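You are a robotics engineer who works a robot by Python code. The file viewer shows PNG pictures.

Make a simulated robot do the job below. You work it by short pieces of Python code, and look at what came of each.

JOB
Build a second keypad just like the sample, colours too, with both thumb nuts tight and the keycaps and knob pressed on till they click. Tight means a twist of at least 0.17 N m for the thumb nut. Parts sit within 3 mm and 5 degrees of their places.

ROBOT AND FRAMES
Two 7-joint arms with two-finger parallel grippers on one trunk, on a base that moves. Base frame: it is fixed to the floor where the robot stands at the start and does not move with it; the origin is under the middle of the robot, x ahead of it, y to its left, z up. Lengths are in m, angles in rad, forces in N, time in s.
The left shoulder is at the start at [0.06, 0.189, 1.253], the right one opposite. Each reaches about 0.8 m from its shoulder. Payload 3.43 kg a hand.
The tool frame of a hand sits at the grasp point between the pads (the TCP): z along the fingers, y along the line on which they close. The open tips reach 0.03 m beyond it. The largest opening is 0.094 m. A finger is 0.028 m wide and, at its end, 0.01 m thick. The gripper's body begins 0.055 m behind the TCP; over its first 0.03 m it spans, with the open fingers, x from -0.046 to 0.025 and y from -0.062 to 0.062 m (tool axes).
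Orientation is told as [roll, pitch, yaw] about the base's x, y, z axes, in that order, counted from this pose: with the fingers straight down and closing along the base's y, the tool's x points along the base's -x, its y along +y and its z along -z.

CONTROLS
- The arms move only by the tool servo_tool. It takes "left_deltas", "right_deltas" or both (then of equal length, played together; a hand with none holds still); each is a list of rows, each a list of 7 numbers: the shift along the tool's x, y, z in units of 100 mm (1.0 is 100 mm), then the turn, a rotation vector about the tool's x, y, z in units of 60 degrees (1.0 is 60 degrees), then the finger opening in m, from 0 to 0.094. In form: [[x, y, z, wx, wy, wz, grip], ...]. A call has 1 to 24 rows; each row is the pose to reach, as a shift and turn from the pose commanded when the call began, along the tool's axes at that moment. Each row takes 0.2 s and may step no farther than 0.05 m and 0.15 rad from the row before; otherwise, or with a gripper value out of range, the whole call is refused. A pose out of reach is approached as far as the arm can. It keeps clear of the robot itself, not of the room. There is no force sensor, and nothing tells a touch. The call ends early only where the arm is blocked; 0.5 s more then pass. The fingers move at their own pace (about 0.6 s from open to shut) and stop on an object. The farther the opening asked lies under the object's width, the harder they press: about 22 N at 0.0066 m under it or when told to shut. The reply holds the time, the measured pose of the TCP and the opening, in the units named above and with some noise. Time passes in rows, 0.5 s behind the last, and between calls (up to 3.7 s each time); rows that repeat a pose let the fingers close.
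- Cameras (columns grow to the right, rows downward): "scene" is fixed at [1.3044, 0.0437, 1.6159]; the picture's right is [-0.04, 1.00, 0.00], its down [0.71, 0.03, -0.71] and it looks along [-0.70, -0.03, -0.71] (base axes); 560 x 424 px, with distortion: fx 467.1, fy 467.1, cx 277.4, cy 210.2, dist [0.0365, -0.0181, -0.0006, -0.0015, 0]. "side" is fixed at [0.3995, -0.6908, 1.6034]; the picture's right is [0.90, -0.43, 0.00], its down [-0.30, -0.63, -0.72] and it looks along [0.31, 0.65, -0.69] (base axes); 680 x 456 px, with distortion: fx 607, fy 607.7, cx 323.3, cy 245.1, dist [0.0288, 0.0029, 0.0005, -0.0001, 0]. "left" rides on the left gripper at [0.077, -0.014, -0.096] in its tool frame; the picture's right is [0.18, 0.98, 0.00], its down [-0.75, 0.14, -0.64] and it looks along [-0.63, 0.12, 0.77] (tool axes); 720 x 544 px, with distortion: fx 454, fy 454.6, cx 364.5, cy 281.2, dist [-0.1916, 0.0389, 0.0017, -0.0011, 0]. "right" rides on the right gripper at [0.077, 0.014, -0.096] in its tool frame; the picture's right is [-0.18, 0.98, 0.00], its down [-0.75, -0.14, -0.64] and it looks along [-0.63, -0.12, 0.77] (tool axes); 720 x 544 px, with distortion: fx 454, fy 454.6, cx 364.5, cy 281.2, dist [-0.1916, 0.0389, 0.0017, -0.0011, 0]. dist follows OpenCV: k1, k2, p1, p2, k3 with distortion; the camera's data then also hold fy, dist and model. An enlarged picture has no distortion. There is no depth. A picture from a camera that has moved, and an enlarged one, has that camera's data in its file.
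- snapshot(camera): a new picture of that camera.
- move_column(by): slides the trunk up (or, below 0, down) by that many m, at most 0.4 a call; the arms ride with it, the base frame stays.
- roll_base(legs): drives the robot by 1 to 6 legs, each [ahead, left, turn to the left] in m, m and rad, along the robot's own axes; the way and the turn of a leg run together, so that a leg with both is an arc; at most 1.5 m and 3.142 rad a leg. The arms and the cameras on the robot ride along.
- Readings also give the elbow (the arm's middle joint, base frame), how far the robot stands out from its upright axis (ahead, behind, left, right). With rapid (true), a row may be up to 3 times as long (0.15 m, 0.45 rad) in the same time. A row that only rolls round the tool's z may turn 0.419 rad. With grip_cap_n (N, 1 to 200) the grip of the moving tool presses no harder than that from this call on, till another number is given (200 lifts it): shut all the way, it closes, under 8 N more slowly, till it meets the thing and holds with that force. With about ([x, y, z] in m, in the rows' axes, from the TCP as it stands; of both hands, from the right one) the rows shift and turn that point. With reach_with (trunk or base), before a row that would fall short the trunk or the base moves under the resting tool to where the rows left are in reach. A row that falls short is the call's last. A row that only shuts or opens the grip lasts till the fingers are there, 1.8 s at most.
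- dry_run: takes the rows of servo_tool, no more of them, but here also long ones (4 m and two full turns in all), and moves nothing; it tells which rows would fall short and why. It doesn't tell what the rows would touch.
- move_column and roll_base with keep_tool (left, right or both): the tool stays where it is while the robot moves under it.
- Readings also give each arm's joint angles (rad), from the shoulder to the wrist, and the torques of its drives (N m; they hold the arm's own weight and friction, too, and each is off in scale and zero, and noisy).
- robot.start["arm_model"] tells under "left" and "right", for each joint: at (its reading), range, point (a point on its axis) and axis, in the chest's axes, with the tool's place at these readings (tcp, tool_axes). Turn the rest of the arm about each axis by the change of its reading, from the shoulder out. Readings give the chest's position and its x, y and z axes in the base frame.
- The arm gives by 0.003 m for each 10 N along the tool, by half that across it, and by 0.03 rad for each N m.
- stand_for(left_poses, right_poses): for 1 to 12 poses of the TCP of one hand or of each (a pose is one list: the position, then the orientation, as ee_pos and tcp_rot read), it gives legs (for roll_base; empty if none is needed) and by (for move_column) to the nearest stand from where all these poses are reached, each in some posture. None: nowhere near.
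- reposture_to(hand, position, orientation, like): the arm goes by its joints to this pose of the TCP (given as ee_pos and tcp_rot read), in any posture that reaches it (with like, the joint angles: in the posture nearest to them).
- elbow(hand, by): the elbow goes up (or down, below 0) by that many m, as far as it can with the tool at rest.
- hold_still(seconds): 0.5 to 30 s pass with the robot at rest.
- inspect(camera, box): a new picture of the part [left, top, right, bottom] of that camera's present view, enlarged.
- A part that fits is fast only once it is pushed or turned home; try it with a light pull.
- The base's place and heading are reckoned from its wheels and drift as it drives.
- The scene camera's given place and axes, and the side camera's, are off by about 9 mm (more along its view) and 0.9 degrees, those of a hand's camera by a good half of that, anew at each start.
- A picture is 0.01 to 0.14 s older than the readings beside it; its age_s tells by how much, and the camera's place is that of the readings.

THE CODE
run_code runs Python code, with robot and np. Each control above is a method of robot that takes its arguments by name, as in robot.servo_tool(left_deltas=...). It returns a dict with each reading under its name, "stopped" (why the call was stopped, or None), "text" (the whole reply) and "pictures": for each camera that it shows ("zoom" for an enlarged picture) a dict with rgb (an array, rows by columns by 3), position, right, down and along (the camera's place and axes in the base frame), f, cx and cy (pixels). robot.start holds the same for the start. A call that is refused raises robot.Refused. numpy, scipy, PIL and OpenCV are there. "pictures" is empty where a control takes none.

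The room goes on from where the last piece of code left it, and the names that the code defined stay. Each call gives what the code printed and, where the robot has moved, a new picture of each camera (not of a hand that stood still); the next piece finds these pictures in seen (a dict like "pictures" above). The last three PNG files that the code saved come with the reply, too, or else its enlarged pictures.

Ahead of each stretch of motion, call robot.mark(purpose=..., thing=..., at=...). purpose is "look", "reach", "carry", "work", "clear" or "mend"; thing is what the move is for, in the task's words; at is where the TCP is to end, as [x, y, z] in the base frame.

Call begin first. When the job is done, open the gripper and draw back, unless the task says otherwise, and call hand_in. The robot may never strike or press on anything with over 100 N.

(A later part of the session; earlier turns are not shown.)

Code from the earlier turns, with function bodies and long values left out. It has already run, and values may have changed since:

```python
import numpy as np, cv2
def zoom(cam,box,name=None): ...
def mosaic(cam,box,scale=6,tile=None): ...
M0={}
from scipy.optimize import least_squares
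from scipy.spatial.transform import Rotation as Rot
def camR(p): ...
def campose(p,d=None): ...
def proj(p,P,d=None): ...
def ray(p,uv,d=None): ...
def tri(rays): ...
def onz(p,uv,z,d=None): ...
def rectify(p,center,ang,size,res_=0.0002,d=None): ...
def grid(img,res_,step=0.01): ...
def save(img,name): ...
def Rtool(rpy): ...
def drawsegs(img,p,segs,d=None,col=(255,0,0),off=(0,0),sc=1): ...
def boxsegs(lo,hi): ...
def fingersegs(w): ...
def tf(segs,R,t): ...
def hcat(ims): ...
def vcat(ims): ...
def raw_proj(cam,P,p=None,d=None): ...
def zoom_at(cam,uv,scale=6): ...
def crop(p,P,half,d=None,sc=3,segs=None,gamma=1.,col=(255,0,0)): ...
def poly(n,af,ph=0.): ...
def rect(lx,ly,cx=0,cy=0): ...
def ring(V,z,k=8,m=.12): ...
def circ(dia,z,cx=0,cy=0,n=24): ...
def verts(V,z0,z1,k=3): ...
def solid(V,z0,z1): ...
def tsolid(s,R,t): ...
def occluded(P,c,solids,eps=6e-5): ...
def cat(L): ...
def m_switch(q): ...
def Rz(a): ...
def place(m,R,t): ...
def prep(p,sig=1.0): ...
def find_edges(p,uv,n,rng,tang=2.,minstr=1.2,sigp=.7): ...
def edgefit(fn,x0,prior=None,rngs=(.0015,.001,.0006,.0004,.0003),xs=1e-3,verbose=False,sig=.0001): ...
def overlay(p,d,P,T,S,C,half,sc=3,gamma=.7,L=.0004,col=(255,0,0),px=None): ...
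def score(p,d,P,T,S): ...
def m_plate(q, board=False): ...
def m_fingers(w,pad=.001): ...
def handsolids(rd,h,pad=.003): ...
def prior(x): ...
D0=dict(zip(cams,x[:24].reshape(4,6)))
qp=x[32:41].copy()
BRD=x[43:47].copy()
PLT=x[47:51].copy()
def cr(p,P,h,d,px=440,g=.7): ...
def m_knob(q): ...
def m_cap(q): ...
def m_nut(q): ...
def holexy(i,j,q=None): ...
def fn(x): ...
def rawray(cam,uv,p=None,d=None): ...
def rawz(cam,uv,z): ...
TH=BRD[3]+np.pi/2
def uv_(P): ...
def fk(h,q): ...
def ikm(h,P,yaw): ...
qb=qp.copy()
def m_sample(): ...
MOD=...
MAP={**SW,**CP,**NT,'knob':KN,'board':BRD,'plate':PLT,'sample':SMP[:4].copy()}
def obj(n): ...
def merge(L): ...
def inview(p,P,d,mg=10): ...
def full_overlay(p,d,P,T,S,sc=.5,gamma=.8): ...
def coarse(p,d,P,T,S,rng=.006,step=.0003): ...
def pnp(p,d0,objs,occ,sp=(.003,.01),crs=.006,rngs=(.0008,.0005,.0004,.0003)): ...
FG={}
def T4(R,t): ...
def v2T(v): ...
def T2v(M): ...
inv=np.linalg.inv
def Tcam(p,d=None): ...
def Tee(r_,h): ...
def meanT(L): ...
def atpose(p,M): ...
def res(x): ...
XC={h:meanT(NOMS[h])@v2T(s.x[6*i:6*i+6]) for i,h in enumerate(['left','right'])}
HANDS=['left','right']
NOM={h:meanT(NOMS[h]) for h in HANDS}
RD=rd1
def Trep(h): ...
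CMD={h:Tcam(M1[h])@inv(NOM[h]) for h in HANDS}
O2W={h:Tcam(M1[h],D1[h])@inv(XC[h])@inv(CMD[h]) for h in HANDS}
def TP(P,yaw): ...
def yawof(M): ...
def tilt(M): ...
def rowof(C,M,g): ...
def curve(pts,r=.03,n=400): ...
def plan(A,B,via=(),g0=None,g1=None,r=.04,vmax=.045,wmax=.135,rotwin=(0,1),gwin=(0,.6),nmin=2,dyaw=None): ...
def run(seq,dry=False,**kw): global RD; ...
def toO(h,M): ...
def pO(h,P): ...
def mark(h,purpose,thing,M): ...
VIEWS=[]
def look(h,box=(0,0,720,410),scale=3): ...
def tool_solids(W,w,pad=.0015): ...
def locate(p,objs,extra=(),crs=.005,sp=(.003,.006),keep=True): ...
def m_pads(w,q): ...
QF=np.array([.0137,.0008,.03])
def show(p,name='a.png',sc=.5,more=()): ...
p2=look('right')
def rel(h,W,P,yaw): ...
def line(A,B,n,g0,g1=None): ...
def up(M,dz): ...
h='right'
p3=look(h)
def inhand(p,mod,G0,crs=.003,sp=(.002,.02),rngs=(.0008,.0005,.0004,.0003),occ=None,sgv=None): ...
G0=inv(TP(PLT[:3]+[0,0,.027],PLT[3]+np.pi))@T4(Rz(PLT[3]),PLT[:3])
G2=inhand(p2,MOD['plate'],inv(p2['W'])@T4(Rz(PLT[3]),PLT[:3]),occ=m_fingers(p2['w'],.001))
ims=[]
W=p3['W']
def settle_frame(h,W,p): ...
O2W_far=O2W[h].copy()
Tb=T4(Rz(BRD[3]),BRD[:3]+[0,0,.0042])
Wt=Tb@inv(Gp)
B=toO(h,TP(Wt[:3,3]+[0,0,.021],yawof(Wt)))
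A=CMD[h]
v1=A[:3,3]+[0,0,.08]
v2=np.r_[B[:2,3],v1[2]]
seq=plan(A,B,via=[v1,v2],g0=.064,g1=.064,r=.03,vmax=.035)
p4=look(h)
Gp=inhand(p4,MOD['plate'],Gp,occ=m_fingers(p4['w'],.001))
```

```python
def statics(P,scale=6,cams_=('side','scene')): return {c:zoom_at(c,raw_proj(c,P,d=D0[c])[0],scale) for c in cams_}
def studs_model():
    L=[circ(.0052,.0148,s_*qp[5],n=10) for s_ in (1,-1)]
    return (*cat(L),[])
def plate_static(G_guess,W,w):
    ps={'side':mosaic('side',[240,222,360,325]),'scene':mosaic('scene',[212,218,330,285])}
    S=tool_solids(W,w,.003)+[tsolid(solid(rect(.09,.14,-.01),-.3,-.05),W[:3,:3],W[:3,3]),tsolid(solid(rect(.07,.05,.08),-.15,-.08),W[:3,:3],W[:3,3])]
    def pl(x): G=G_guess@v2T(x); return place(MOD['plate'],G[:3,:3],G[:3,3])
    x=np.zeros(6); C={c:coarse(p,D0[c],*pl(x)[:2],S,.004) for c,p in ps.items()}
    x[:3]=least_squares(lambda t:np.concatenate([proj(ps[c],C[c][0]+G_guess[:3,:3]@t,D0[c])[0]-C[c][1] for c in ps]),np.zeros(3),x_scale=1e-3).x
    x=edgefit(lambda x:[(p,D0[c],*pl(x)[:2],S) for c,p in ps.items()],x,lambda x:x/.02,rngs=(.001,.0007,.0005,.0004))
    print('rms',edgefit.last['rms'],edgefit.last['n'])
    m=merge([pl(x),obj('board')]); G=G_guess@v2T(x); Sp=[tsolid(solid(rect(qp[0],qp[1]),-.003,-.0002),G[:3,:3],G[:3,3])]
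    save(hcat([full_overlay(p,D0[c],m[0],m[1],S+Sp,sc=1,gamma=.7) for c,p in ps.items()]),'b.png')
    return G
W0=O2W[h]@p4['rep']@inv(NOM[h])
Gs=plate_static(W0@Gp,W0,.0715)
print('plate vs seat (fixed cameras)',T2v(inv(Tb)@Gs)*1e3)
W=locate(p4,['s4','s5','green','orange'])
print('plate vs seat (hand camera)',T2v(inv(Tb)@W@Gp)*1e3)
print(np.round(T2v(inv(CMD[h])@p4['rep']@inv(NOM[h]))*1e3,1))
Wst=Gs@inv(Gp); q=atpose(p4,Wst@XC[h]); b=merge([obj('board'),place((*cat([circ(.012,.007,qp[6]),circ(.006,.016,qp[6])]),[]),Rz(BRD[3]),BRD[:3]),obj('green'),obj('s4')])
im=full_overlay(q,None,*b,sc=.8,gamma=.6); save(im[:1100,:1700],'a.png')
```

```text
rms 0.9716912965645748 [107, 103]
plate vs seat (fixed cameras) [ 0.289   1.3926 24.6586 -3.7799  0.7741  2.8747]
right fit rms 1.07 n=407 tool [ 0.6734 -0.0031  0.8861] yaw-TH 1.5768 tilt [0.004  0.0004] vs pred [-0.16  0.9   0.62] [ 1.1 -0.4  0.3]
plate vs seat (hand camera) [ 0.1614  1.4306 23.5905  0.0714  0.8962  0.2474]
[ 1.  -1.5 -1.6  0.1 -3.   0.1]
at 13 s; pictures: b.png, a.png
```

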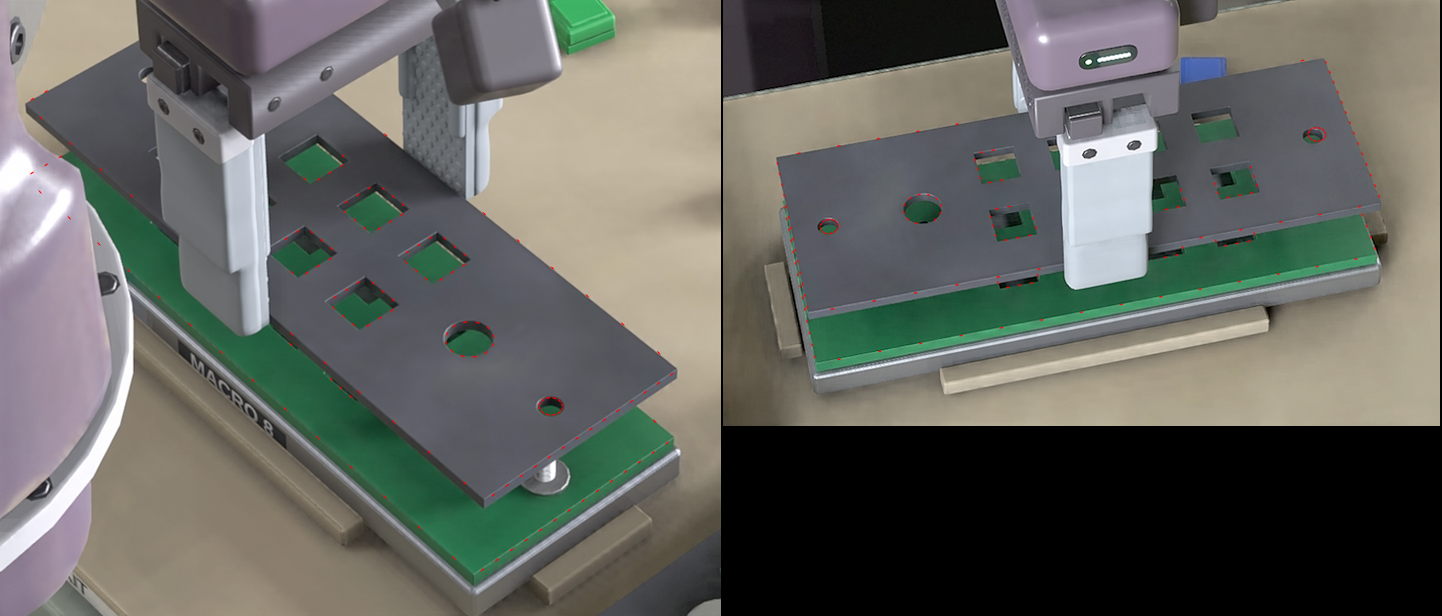

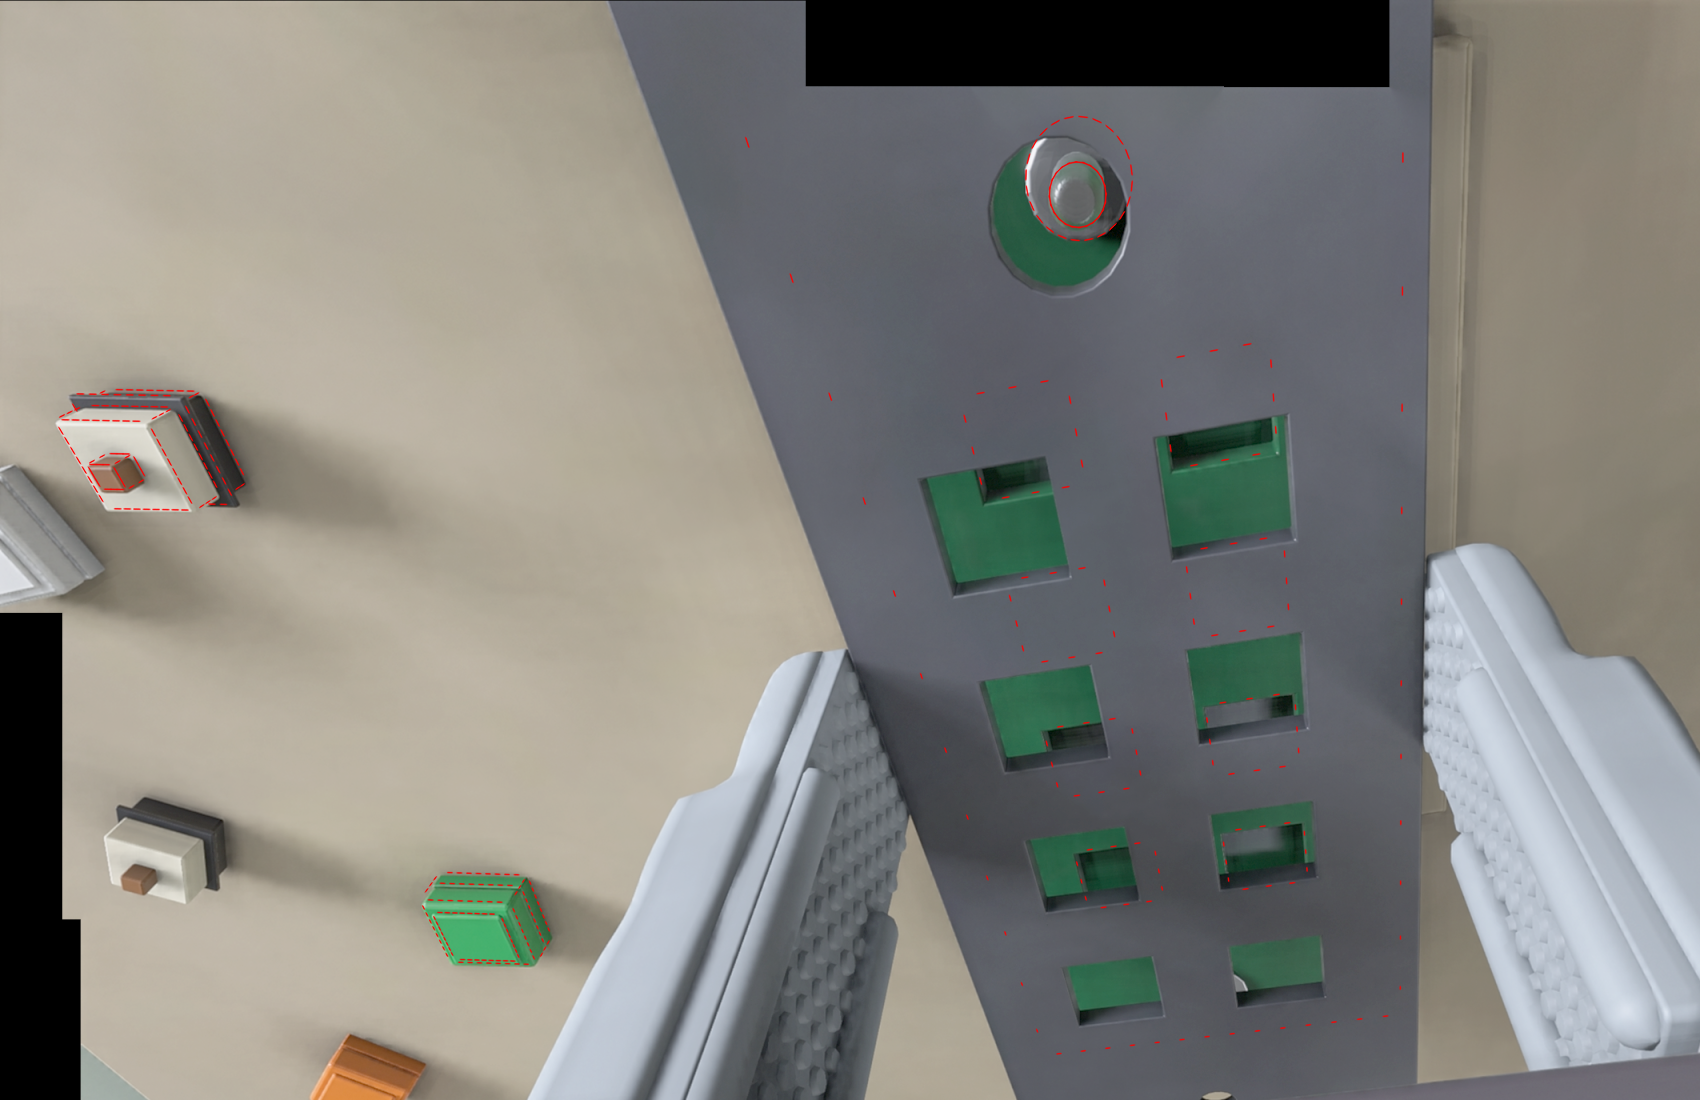

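```python
def shift(h,dP,dyaw=0.):
    C=CMD[h]; return T4(Rz(dyaw)@C[:3,:3],C[:3,3]+O2W[h][:3,:3].T@np.array(dP))
RB=Rz(BRD[3])
B=shift(h,RB@np.array([-.0002,-.0014,-.009]),-.0015)
run({h:line(CMD[h],B,2,.064)})
p5=look(h,box=(0,0,480,400)); W=locate(p5,['s4','s5','green','orange'])
Gs=plate_static(W@Gp,W,.0715)
print('plate vs seat (fixed cameras)',T2v(inv(Tb)@Gs)*1e3)
print('plate vs seat (hand camera)',T2v(inv(Tb)@W@Gp)*1e3)
print(np.round(T2v(inv(CMD[h])@p5['rep']@inv(NOM[h]))*1e3,1))
```

```text
right t=14.0 n=2 w=0.0715 ee-cmd [ 0.9  0.6 -2.4  2.  -4.  -2. ] 
   q [-0.599, 0.826, 0.597, 1.677, 0.079, 0.037, -1.063] tau [0.48, -12.09, -7.31, -1.14, -0.01, -0.07, -0.06]
right fit rms 1.05 n=365 tool [ 0.6716 -0.0039  0.8773] yaw-TH 1.5749 tilt [ 0.0042 -0.0009] vs pred [ 0.22  0.88 -0.15] [ 0.1 -3.3  1.4]
rms 0.9123481053244556 [105, 108]
plate vs seat (fixed cameras) [ 0.8135 -0.5794 15.7806 -4.9568  2.6066  0.6732]
plate vs seat (hand camera) [ 0.4237 -0.5129 14.7233  1.3835  0.7253 -1.6518]
[ 1.3 -0.5 -2.5 -1.1 -4.6  1.7]
at 14 s; pictures: scene, right, side, b.png
```

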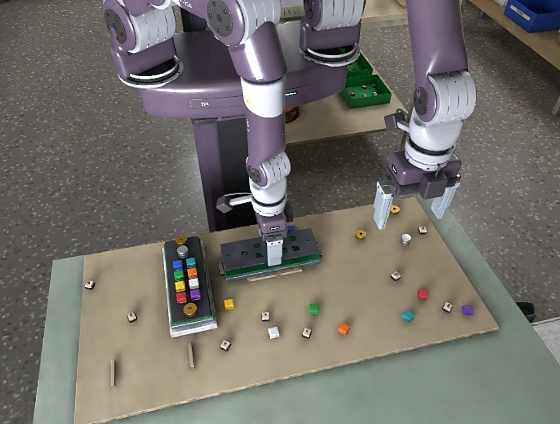

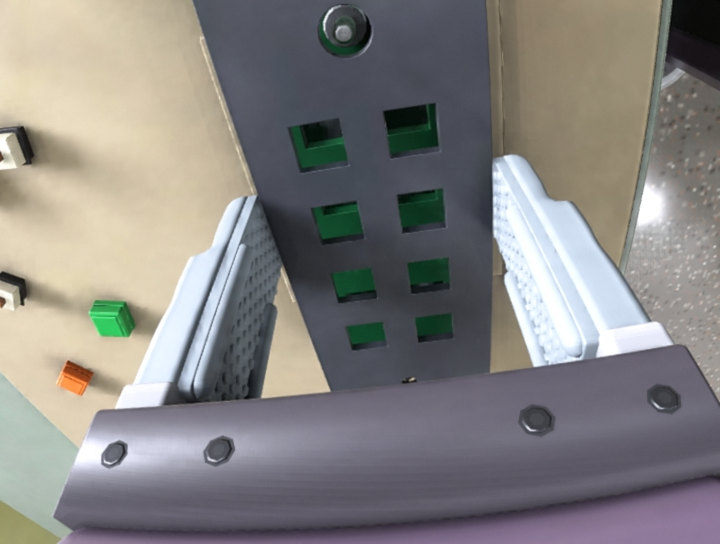

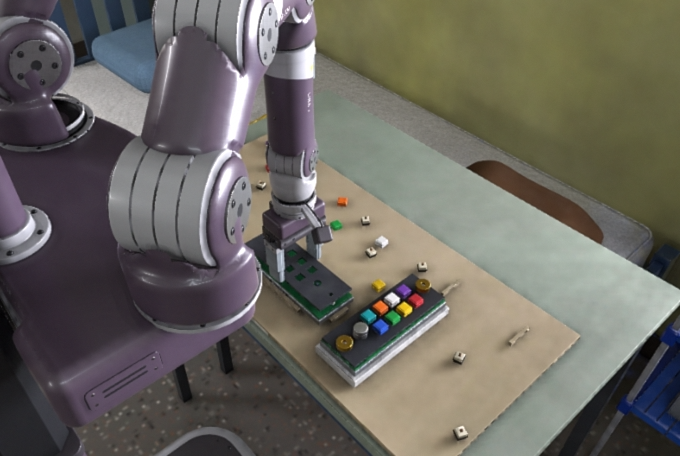

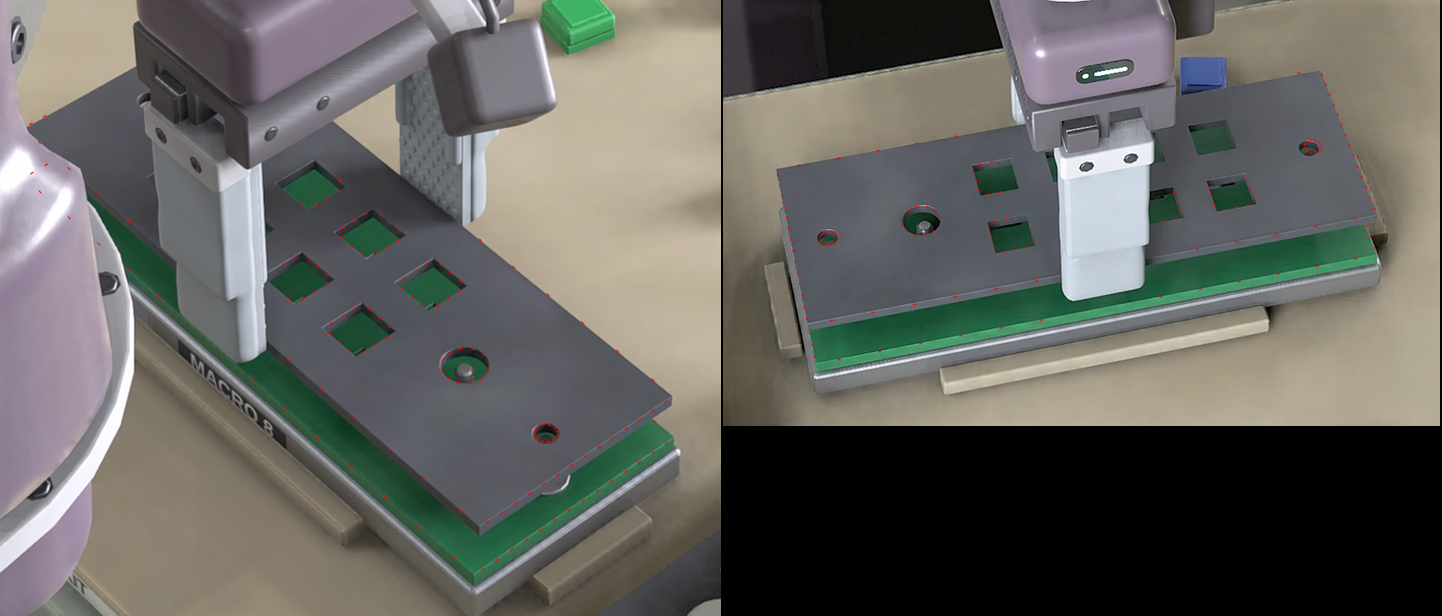

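```python
B1=shift(h,RB@np.array([-.0005,.0005,-.001]),.0007); B2=up(B1,-.0045)
run({h:[(B1,.064),(up(B1,-.002),.064),(B2,.064)]})
p6=look(h,box=(0,0,480,400)); W=locate(p6,['s4','s5','green','orange']); Gp2=inhand(p6,MOD['plate'],Gp,occ=m_fingers(p6['w'],.001),crs=0)
Gs=plate_static(W@Gp,W,.0715)
print('plate vs seat (fixed cameras)',T2v(inv(Tb)@Gs)*1e3)
print('plate vs seat (hand camera)',T2v(inv(Tb)@W@Gp2)*1e3)
```

```text
right t=15.0 n=3 w=0.0715 ee-cmd [ 0.6  0.3 -1.9  2.  -2.  -1.3] 
   q [-0.599, 0.845, 0.604, 1.658, 0.086, 0.031, -1.072] tau [0.27, -12.81, -7.15, -0.94, 0.11, 0.01, -0.05]
right fit rms 1.02 n=320 tool [ 0.6718 -0.0038  0.8706] yaw-TH 1.5764 tilt [ 0.0046 -0.0011] vs pred [ 0.92  0.3  -1.08] [ 0.3 -1.6 -0.1]
held: rms 0.86 n=116 pos [ 0.95  0.01 26.99] rot vs guess [-0.1 -1.   0.3]
rms 0.9153873165241969 [101, 108]
plate vs seat (fixed cameras) [ 0.7686 -0.4764  9.2619 -6.3036  2.1589  2.0136]
plate vs seat (hand camera) [ 0.2713 -0.2028  7.9583  1.5527  2.0694 -0.4638]
at 15 s; pictures: scene, right, side, b.png
```

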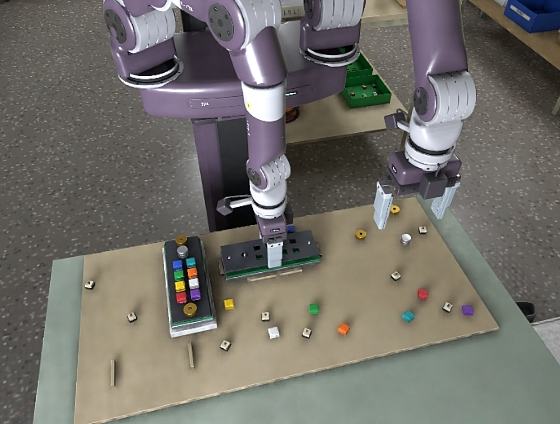

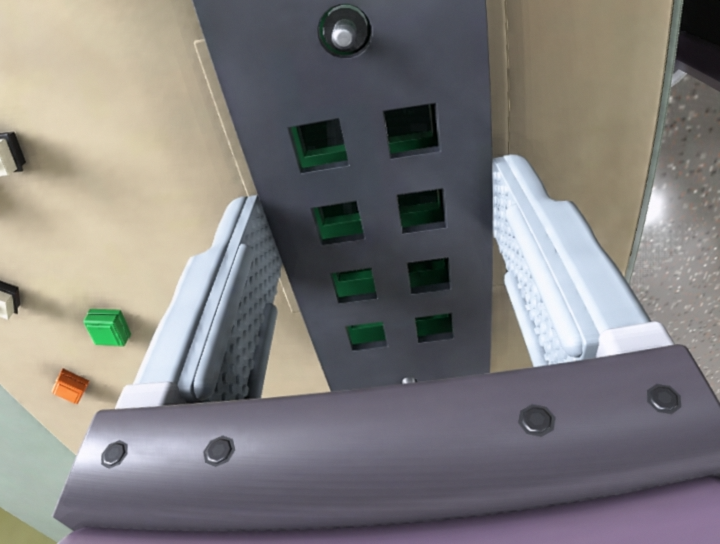

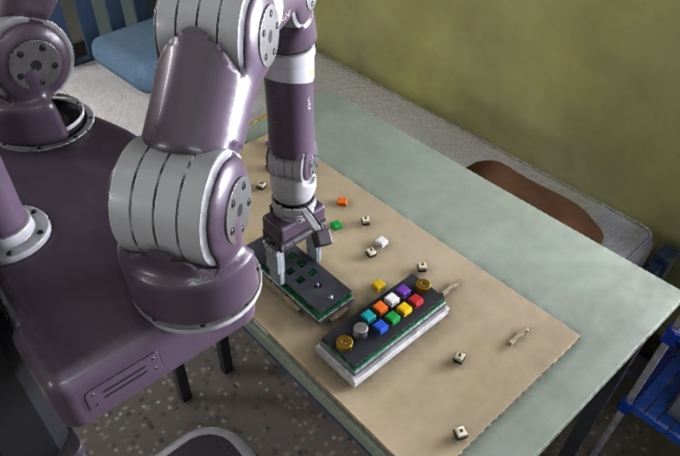

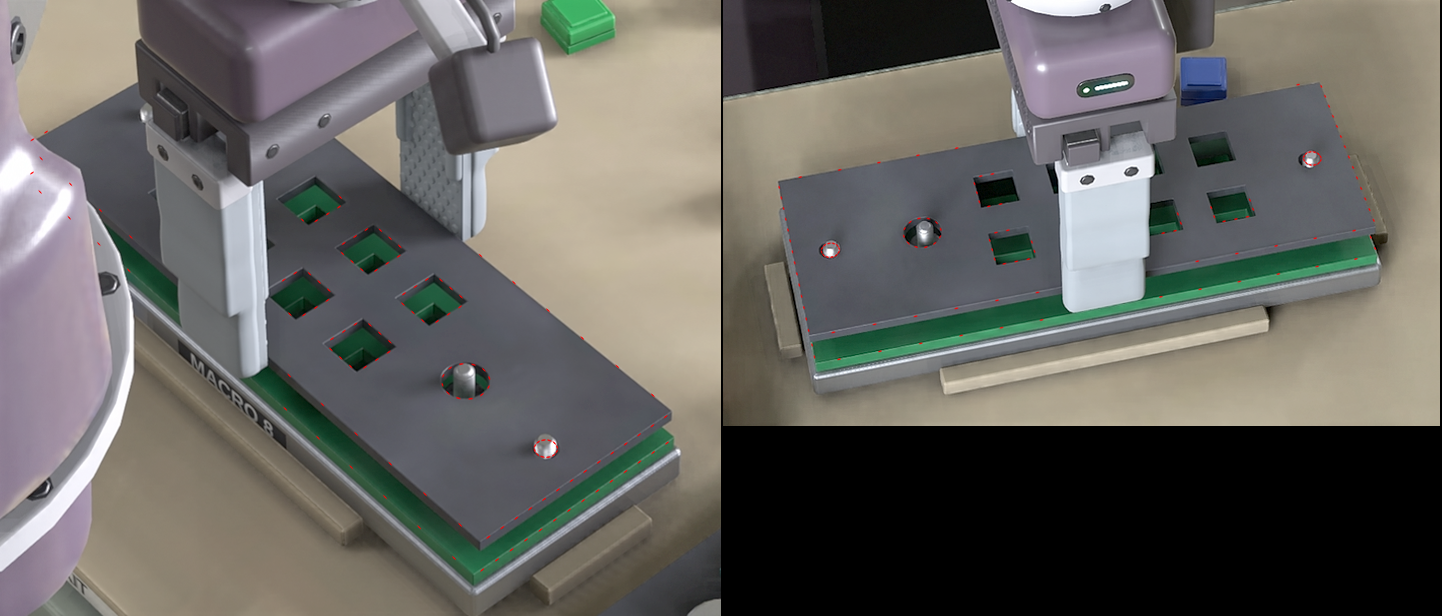

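```python
B=shift(h,RB@np.array([-.0003,.0002,-.0097]))
run({h:line(CMD[h],B,3,.064)})
p7=look(h,box=(0,0,480,400)); W=locate(p7,['s4','s5','green','orange'],keep=False); Gp2=inhand(p7,MOD['plate'],Gp,occ=m_fingers(p7['w'],.001),crs=0)
Gs=plate_static(W@Gp,W,.0715)
print('plate vs seat (fixed cameras)',T2v(inv(Tb)@Gs)*1e3)
print('plate vs seat (hand camera)',T2v(inv(Tb)@W@Gp2)*1e3)
z=zoom_at('right',(365,90),scale=3); save((255*(z['rgb']/255.)**.6).astype(np.uint8),'a.png')
```

```text
right t=15.7 n=3 w=0.0715 ee-cmd [ 1.  -1.  -2.7  2.  -2.  -1.3] 
   q [-0.597, 0.871, 0.606, 1.632, 0.086, 0.026, -1.072] tau [0.33, -11.7, -5.04, -1.39, 0.61, 0.04, -0.33]
right fit rms 1.01 n=231 tool [ 0.6731 -0.0034  0.8627] yaw-TH 1.5786 tilt [0.0059 0.0013] vs pred [ 1.19 -0.03 -1.03] [ 1.9 -0.2  3.5]
held: rms 0.89 n=116 pos [ 0.83 -0.04 27.17] rot vs guess [ 0.7 -4.3 -0.4]
rms 0.9639023599694699 [105, 105]
plate vs seat (fixed cameras) [ 0.3356  0.6379  1.2546 -0.1917  0.746  -1.9408]
plate vs seat (hand camera) [ 0.1173  1.1215 -0.1868  0.4114  7.3507  2.5267]
at 16 s; pictures: scene, right, side, b.png, a.png
```

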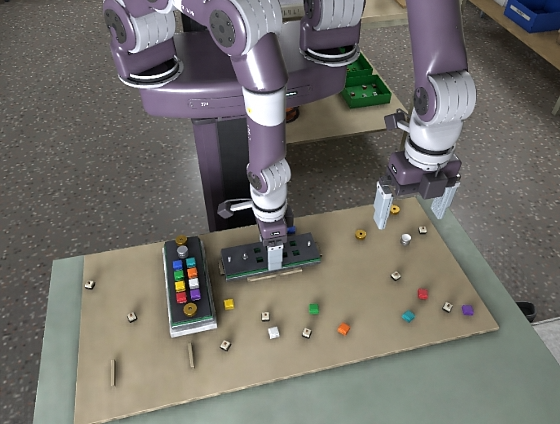

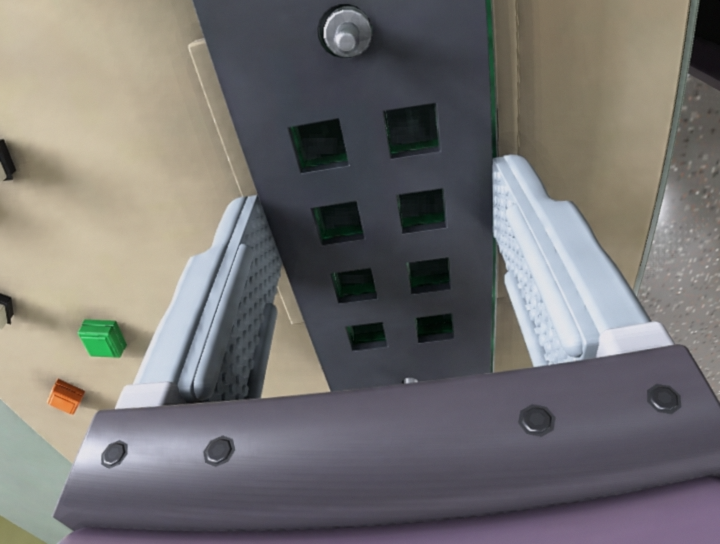

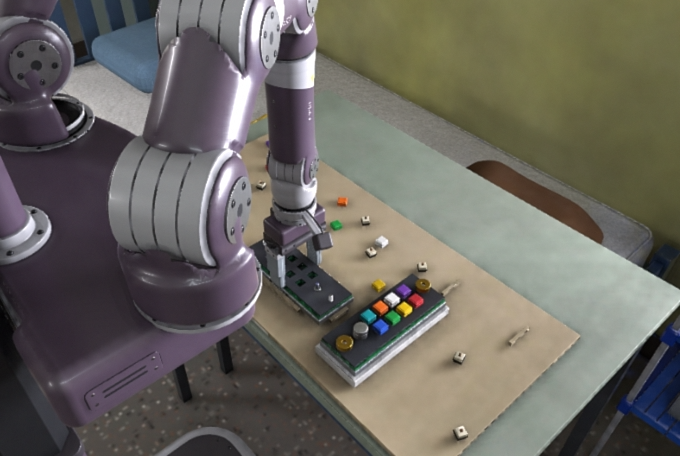

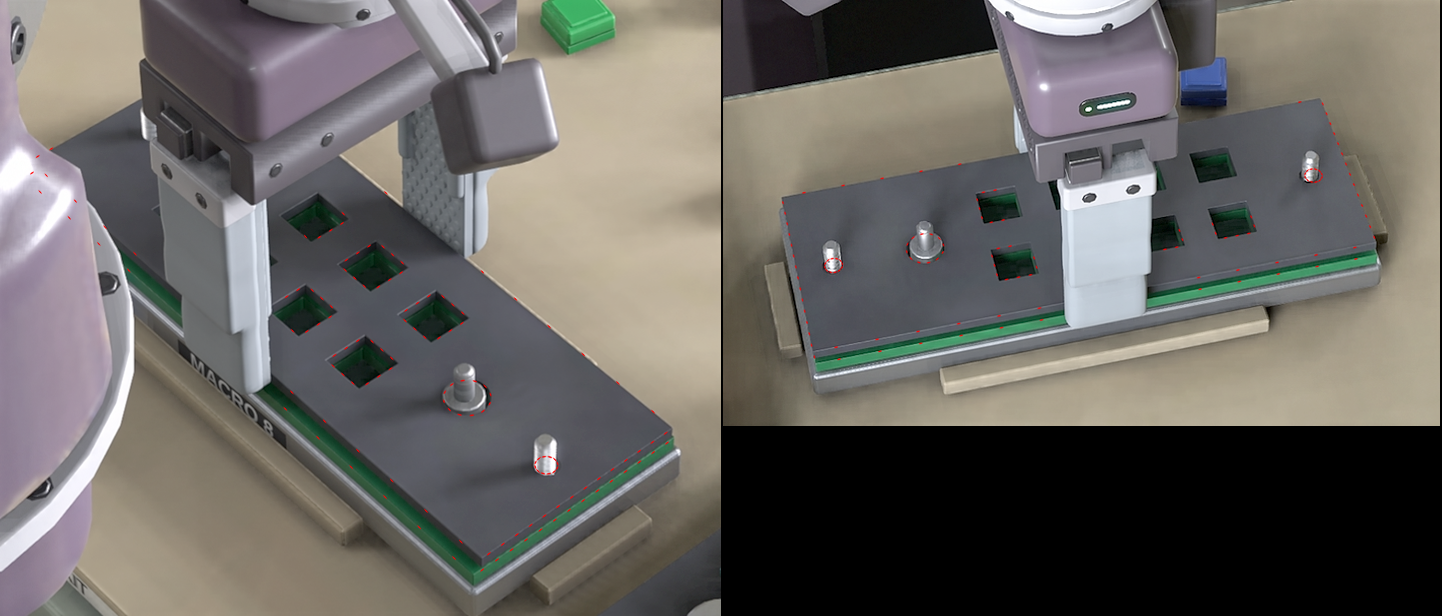

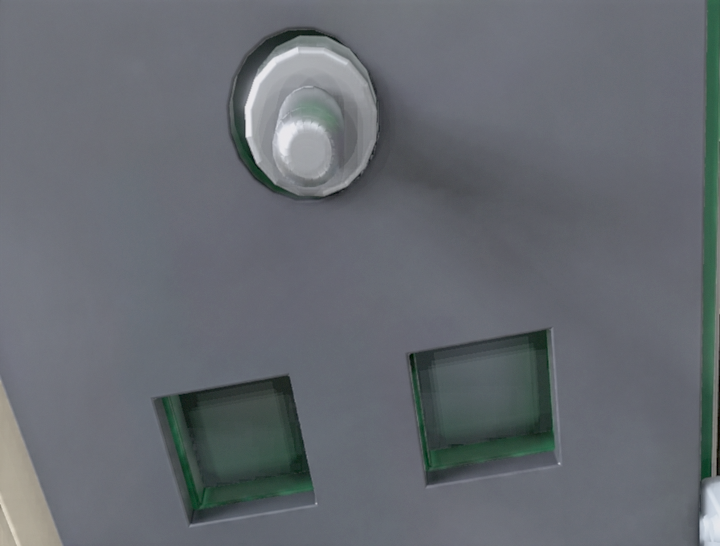

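```python
def board_vs_plate(p,Gp_,x0=(0,0,-.0042,0)):
    q=atpose(p,inv(Gp_)@XC[p['h']])   # camera in the plate's frame
    c=q['position']
    def mdl(x):
        L=[ring(rect(qp[0],qb[1]),0,30,.04)]+[ring(rect(qp[3],qp[3],*holexy(i,j)[:2]),0,6,.15) for i in range(4) for j in range(2)]+[circ(x[4],x[5],qp[6],n=32)]
        return place((*cat(L),[]),Rz(x[3]),x[:3])
    x=np.r_[x0,.012,.0065]; P,T,_=mdl(x)
    def through(P,z):
        Q=P+(c-P)*((z-P[:,2])/(c[2]-P[:,2]))[:,None]; ok=(np.abs(Q[:,1])>qp[1]/2+.0005)
        for i in range(4):
            for j in range(2): ok|=np.abs(Q[:,:2]-holexy(i,j)[:2]).max(1)<qp[3]/2-.0005
        return ok
    Gi=inv(Gp_); v=((through(P,0)&through(P,-.003))|(P[:,2]>0))&~occluded(P,c,tool_solids(Gi,p['w']))&inview(q,P,None)
    x0_=x.copy(); x=edgefit(lambda x:[(q,None,mdl(x)[0][v],mdl(x)[1][v],[])],x,lambda x:(x-x0_)/np.array([.002,.002,.0003,.01,.0005,.001]),rngs=(.0007,.0005,.0003,.0002))
    print('board in the plate frame',np.round(x*1e3,2),edgefit.last['n'],'rms %.2f'%edgefit.last['rms'])
    P,T,_=mdl(x); im=full_overlay(q,None,P[v],T[v],[],sc=.6,gamma=.5); save(im,'a.png'); return x
B=shift(h,RB@np.array([-.0001,-.0001,.0017]))
run({h:[(B,.064)]})
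p8=look(h,box=(260,0,510,380),scale=4); Gp2=inhand(p8,MOD['plate'],Gp,occ=m_fingers(p8['w'],.001),crs=0)
xb=board_vs_plate(p8,Gp2)
```

```text
right t=16.1 n=1 w=0.0715 ee-cmd [ 0.7 -0.8 -1.   2.  -2.  -1.3] 
   q [-0.599, 0.871, 0.607, 1.63, 0.091, 0.03, -1.075] tau [0.3, -13.16, -6.5, -1.09, 0.25, 0.07, -0.23]
held: rms 0.62 n=118 pos [ 1.09  0.07 26.64] rot vs guess [ 2.1  1.  -0.4]
board in the plate frame [-0.22 -0.18 -4.97 -2.21 11.91  5.43] [94] rms 0.54
at 16 s; pictures: scene, side, a.png
```

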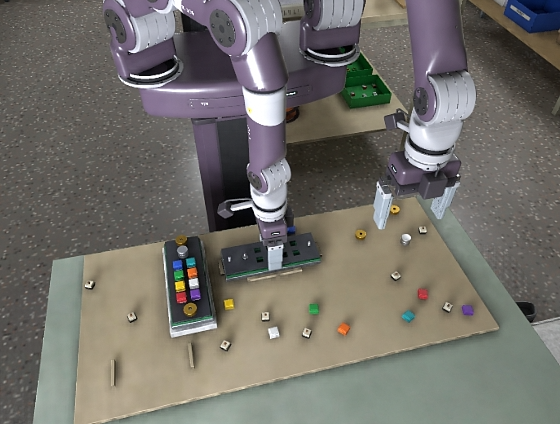

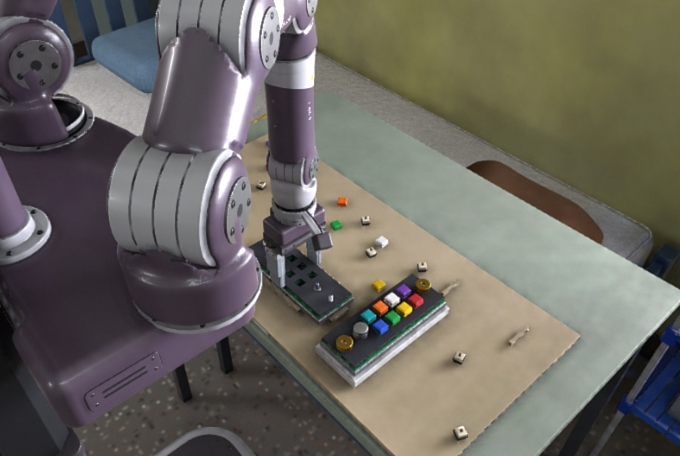

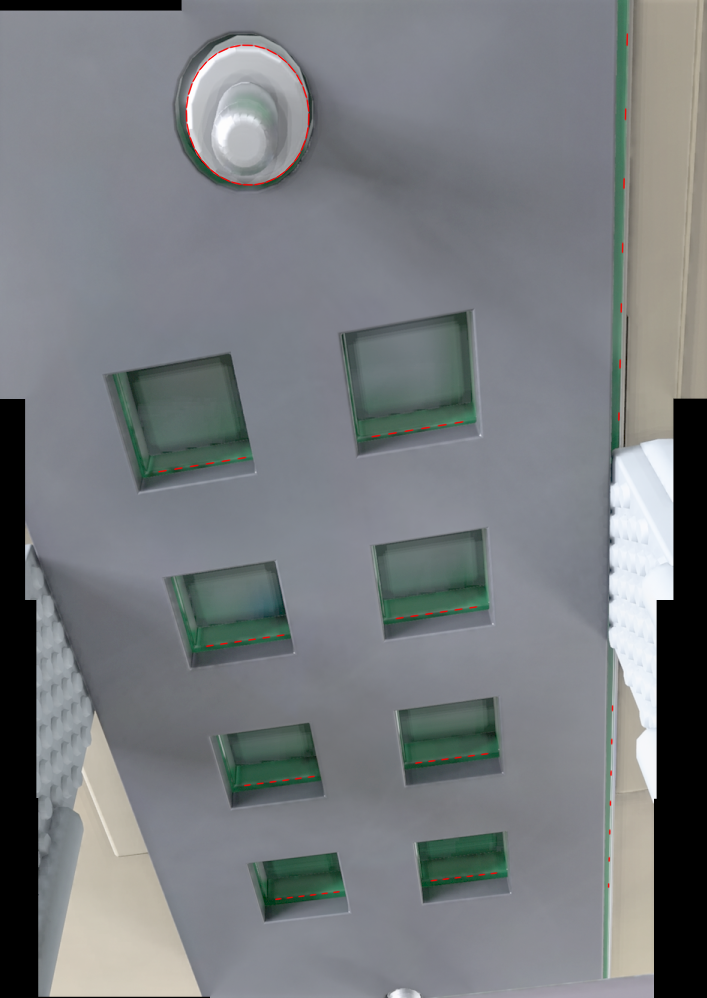

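```python
def hoverpose(h,n,tip,yaw,dz=.025): return toO(h,TP(MAP[n][:3]+[0,0,tip+.03+dz],yaw))
def near_yaw(n,ref,step=np.pi/2): a=MAP[n][3]; return a+np.round((ref-a)/step)*step
O2W['right'][:3,3]+=np.array([0,0,0.])
A=CMD['right']; yR=near_yaw('s2',TH+np.pi/2); BR=hoverpose('right','s2',.0065,yR)
zt=A[2,3]+.065
sR=[(A,.079),(A,.079)]+plan(A,BR,via=[np.r_[A[:2,3],zt],np.r_[BR[:2,3],zt]],g0=.079,g1=.028,r=.03,gwin=(.2,.8),rotwin=(.15,.9))
yL=near_yaw('nutA',TH+np.radians(110),np.pi/6); BL=hoverpose('left','nutA',.0045,yL)
sL=plan(CMD['left'],BL,via=[BL[:3,3]+[0,0,.08]],g0=.094,g1=.038,r=.08,rotwin=(0,.95),gwin=(0,.7))
print(len(sR),len(sL),np.degrees(yL-TH))
print(run({'right':sR,'left':sL},dry=True)['text'])
mark('left','reach','the first thumb nut (left hand); the right hand lets go of the plate',up(BL,-.025))
run({'right':sR,'left':sL})
p9=look('left'); W=locate(p9,['nutA','nutB','knob','s6','s8','green'],crs=.006); show(p9,sc=.4)
Gs=plate_static(up(Tb,.001),up(W,.5),.03); print('plate vs seat (fixed cameras)',T2v(inv(Tb)@Gs)*1e3)
```

```text
14 17 110.32451131266332
every row is in reach
right t=20.5 n=17 w=0.0281 ee-cmd [ 0.6  1.   1.4  0.   1.  -0.2] 
   q [0.318, 0.934, 0.499, 1.536, 0.01, 0.175, -2.218] tau [0.65, -13.56, -7.76, -1.71, 0.09, -0.01, -0.1]
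left t=20.5 n=17 w=0.0385 ee-cmd [ 1.1  0.3 -0.2  3.   2.   1. ] 
   q [0.093, 0.677, 0.864, 1.749, -0.009, -0.15, 1.854] tau [0.9, -11.63, -4.78, -0.75, 0.12, -0.15, -0.06]
left fit rms 0.98 n=208 tool [0.5983 0.1981 0.8745] yaw-TH 1.9249 tilt [ 0.0027 -0.0017] vs pred [-0.97  1.13  1.23] [ 2.  -0.   2.2]
rms 0.8304323938502586 [178, 183]
plate vs seat (fixed cameras) [-0.3242  0.2413  1.0963 -4.3532  1.1492  0.7663]
at 21 s; pictures: scene, right, left, side, a.png, b.png
```

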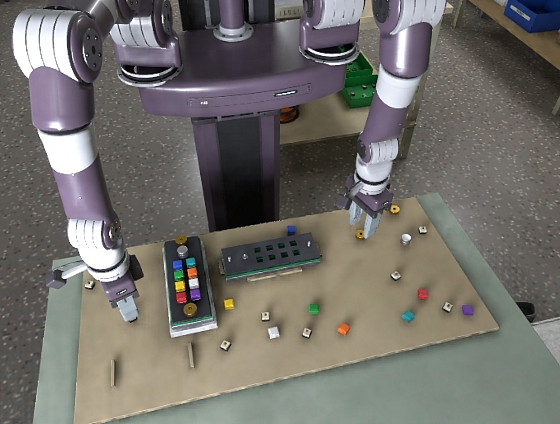

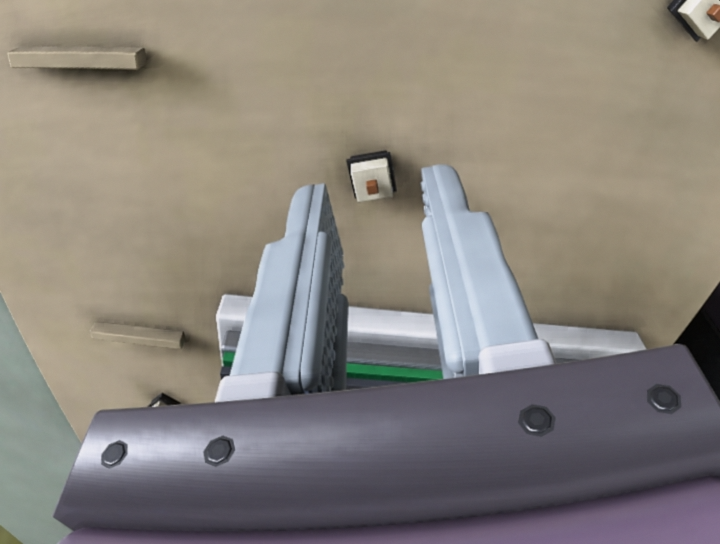

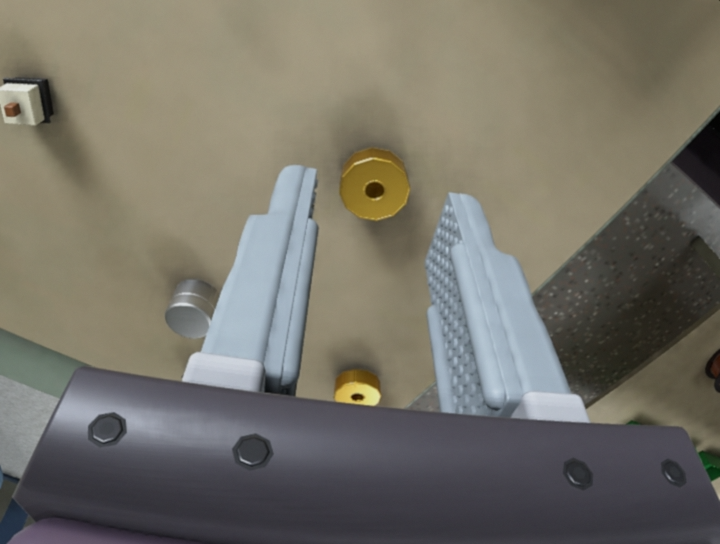

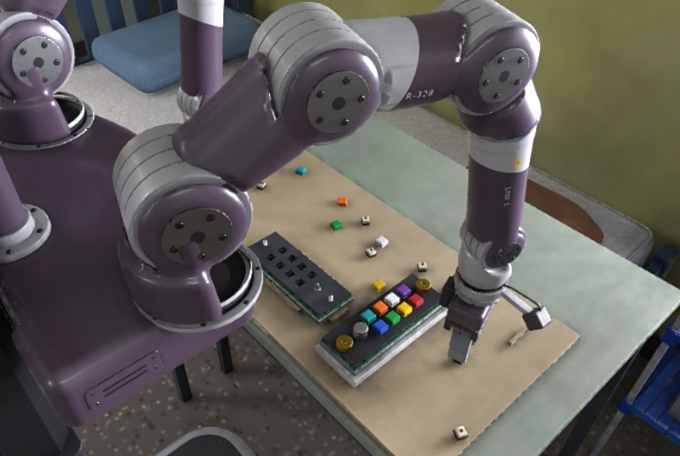

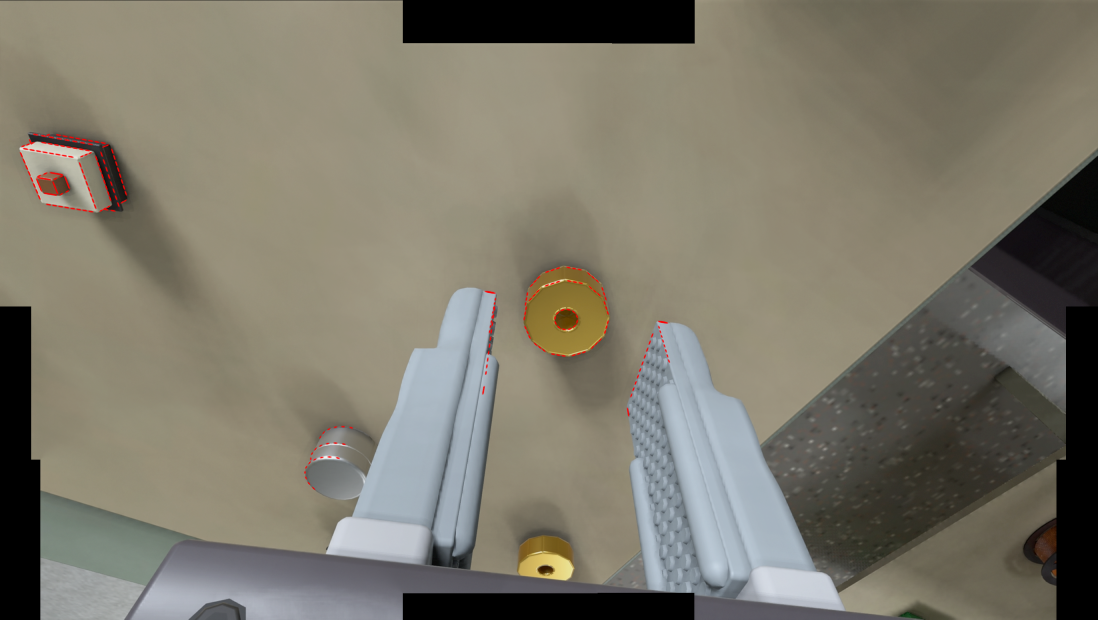

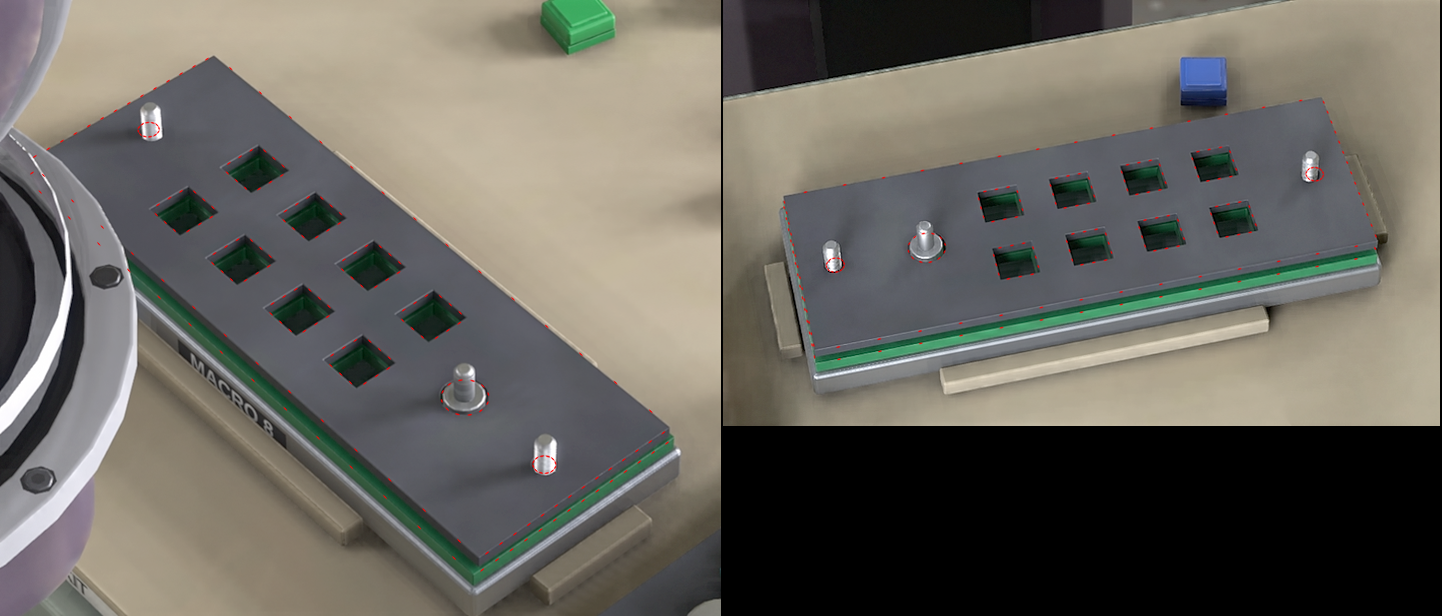

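```python
def cyl_sil(C,dia,z0,z1,c,k=5):
    v=np.r_[c[:2]-C[:2],0]; v/=np.linalg.norm(v); n=np.array([-v[1],v[0],0])
    P=np.array([np.r_[C[:2],z]+s_*n*dia/2 for s_ in (1,-1) for z in np.linspace(z0,z1,k)]); return P,np.tile([0,0,1.],(len(P),1))
def bw(x,y,z=0): return BRD[:3]+RB@np.array([x,y,z])
def fn(x):
    out=[]
    for c in ['side','scene']:
        cc=campose(M0[c],D0[c])[1]; L=[]
        for k,dia in ((0,x[6]),(2,x[6]),(4,x[7])):
            L.append(cyl_sil(bw(x[k],x[k+1]),dia,BRD[2]+(.004 if k<4 else .009),BRD[2]+.013,cc,8))
        for k in (0,2):
            P,T=circ(x[8],x[9],x[k],x[k+1]); L.append((P@RB.T+BRD[:3],T@RB.T))
        out.append((M0[c],D0[c],*cat(L),[solid(poly(12,.0062)+bw(x[k],x[k+1])[:2],BRD[2],BRD[2]+.015) for k in (0,2)][:0]))
    return out
x=edgefit(fn,np.array([89.2,0,-87.4,0,55.9,0,6,6,13.5,1.5])*1e-3,rngs=(.0007,.0005,.0004)); print('studs',x*1e3); STUD={'R':x[0:2],'L':x[2:4],'K':x[4:6]}
O=fn(x); save(hcat([overlay(*o,bw(xx,0,.007),.014,px=240) for o in O for xx in (.0892,.056,-.0874)]),'b.png')
FG2={'left':dict(w=RD['left_width'],p=mosaic('left',[270,155,490,300])),'right':dict(w=RD['right_width'],p=mosaic('right',[280,150,460,290]))}
data=[(h,f) for h in HANDS for f in FG[h]+[FG2[h]]]
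def fn(x):
    out=[]
    for h,f in data:
        i=HANDS.index(h); X=XC[h]@v2T(x[6*i:6*i+6]); m=m_pads(f['w'],[x[12],x[13],.03]); prep(f['p'])
        q=atpose(f['p'],X); out.append((q,None,m[0],m[1],m_fingers(f['w']+2*x[13]+.0006,-.0003)[0:3:2]))
    return out
x=edgefit(fn,np.r_[np.zeros(12),QF[:2]],lambda x:np.r_[x[:12]/np.tile([.002]*3+[.004]*3,2)],rngs=(.0005,.0003,.0002,.00015),sig=.00005); print(x*1e3,edgefit.last['rms'],edgefit.last['n'])
O=fn(x); save(hcat([full_overlay(*O[i],sc=.55) for i in (2,5)]),'a.png'); xf=x
for i,h in enumerate(HANDS): print(h,T2v(XC[h]@v2T(x[6*i:6*i+6])@inv(XC[h]))*1e3)
```

```text
studs [ 89.4005  -0.0738 -87.4326   0.0303  55.7334  -0.1784   5.9151   6.0155  14.0107   1.2642]
[ 0.0424 -0.4977 -0.2223 -4.3883  0.1509 -1.061  -0.5859  0.2762  0.2374  2.6508  4.0761 -1.6452 13.6682  0.7218] 0.6613704120159096 [26, 18, 44, 24, 26, 43]
left [ 0.1386  0.035  -0.1829 -0.2596 -4.4184 -0.9036]
right [-0.0738 -0.1052  0.1964 -2.4814  2.2404 -3.8951]
at 21 s; pictures: b.png, a.png
```

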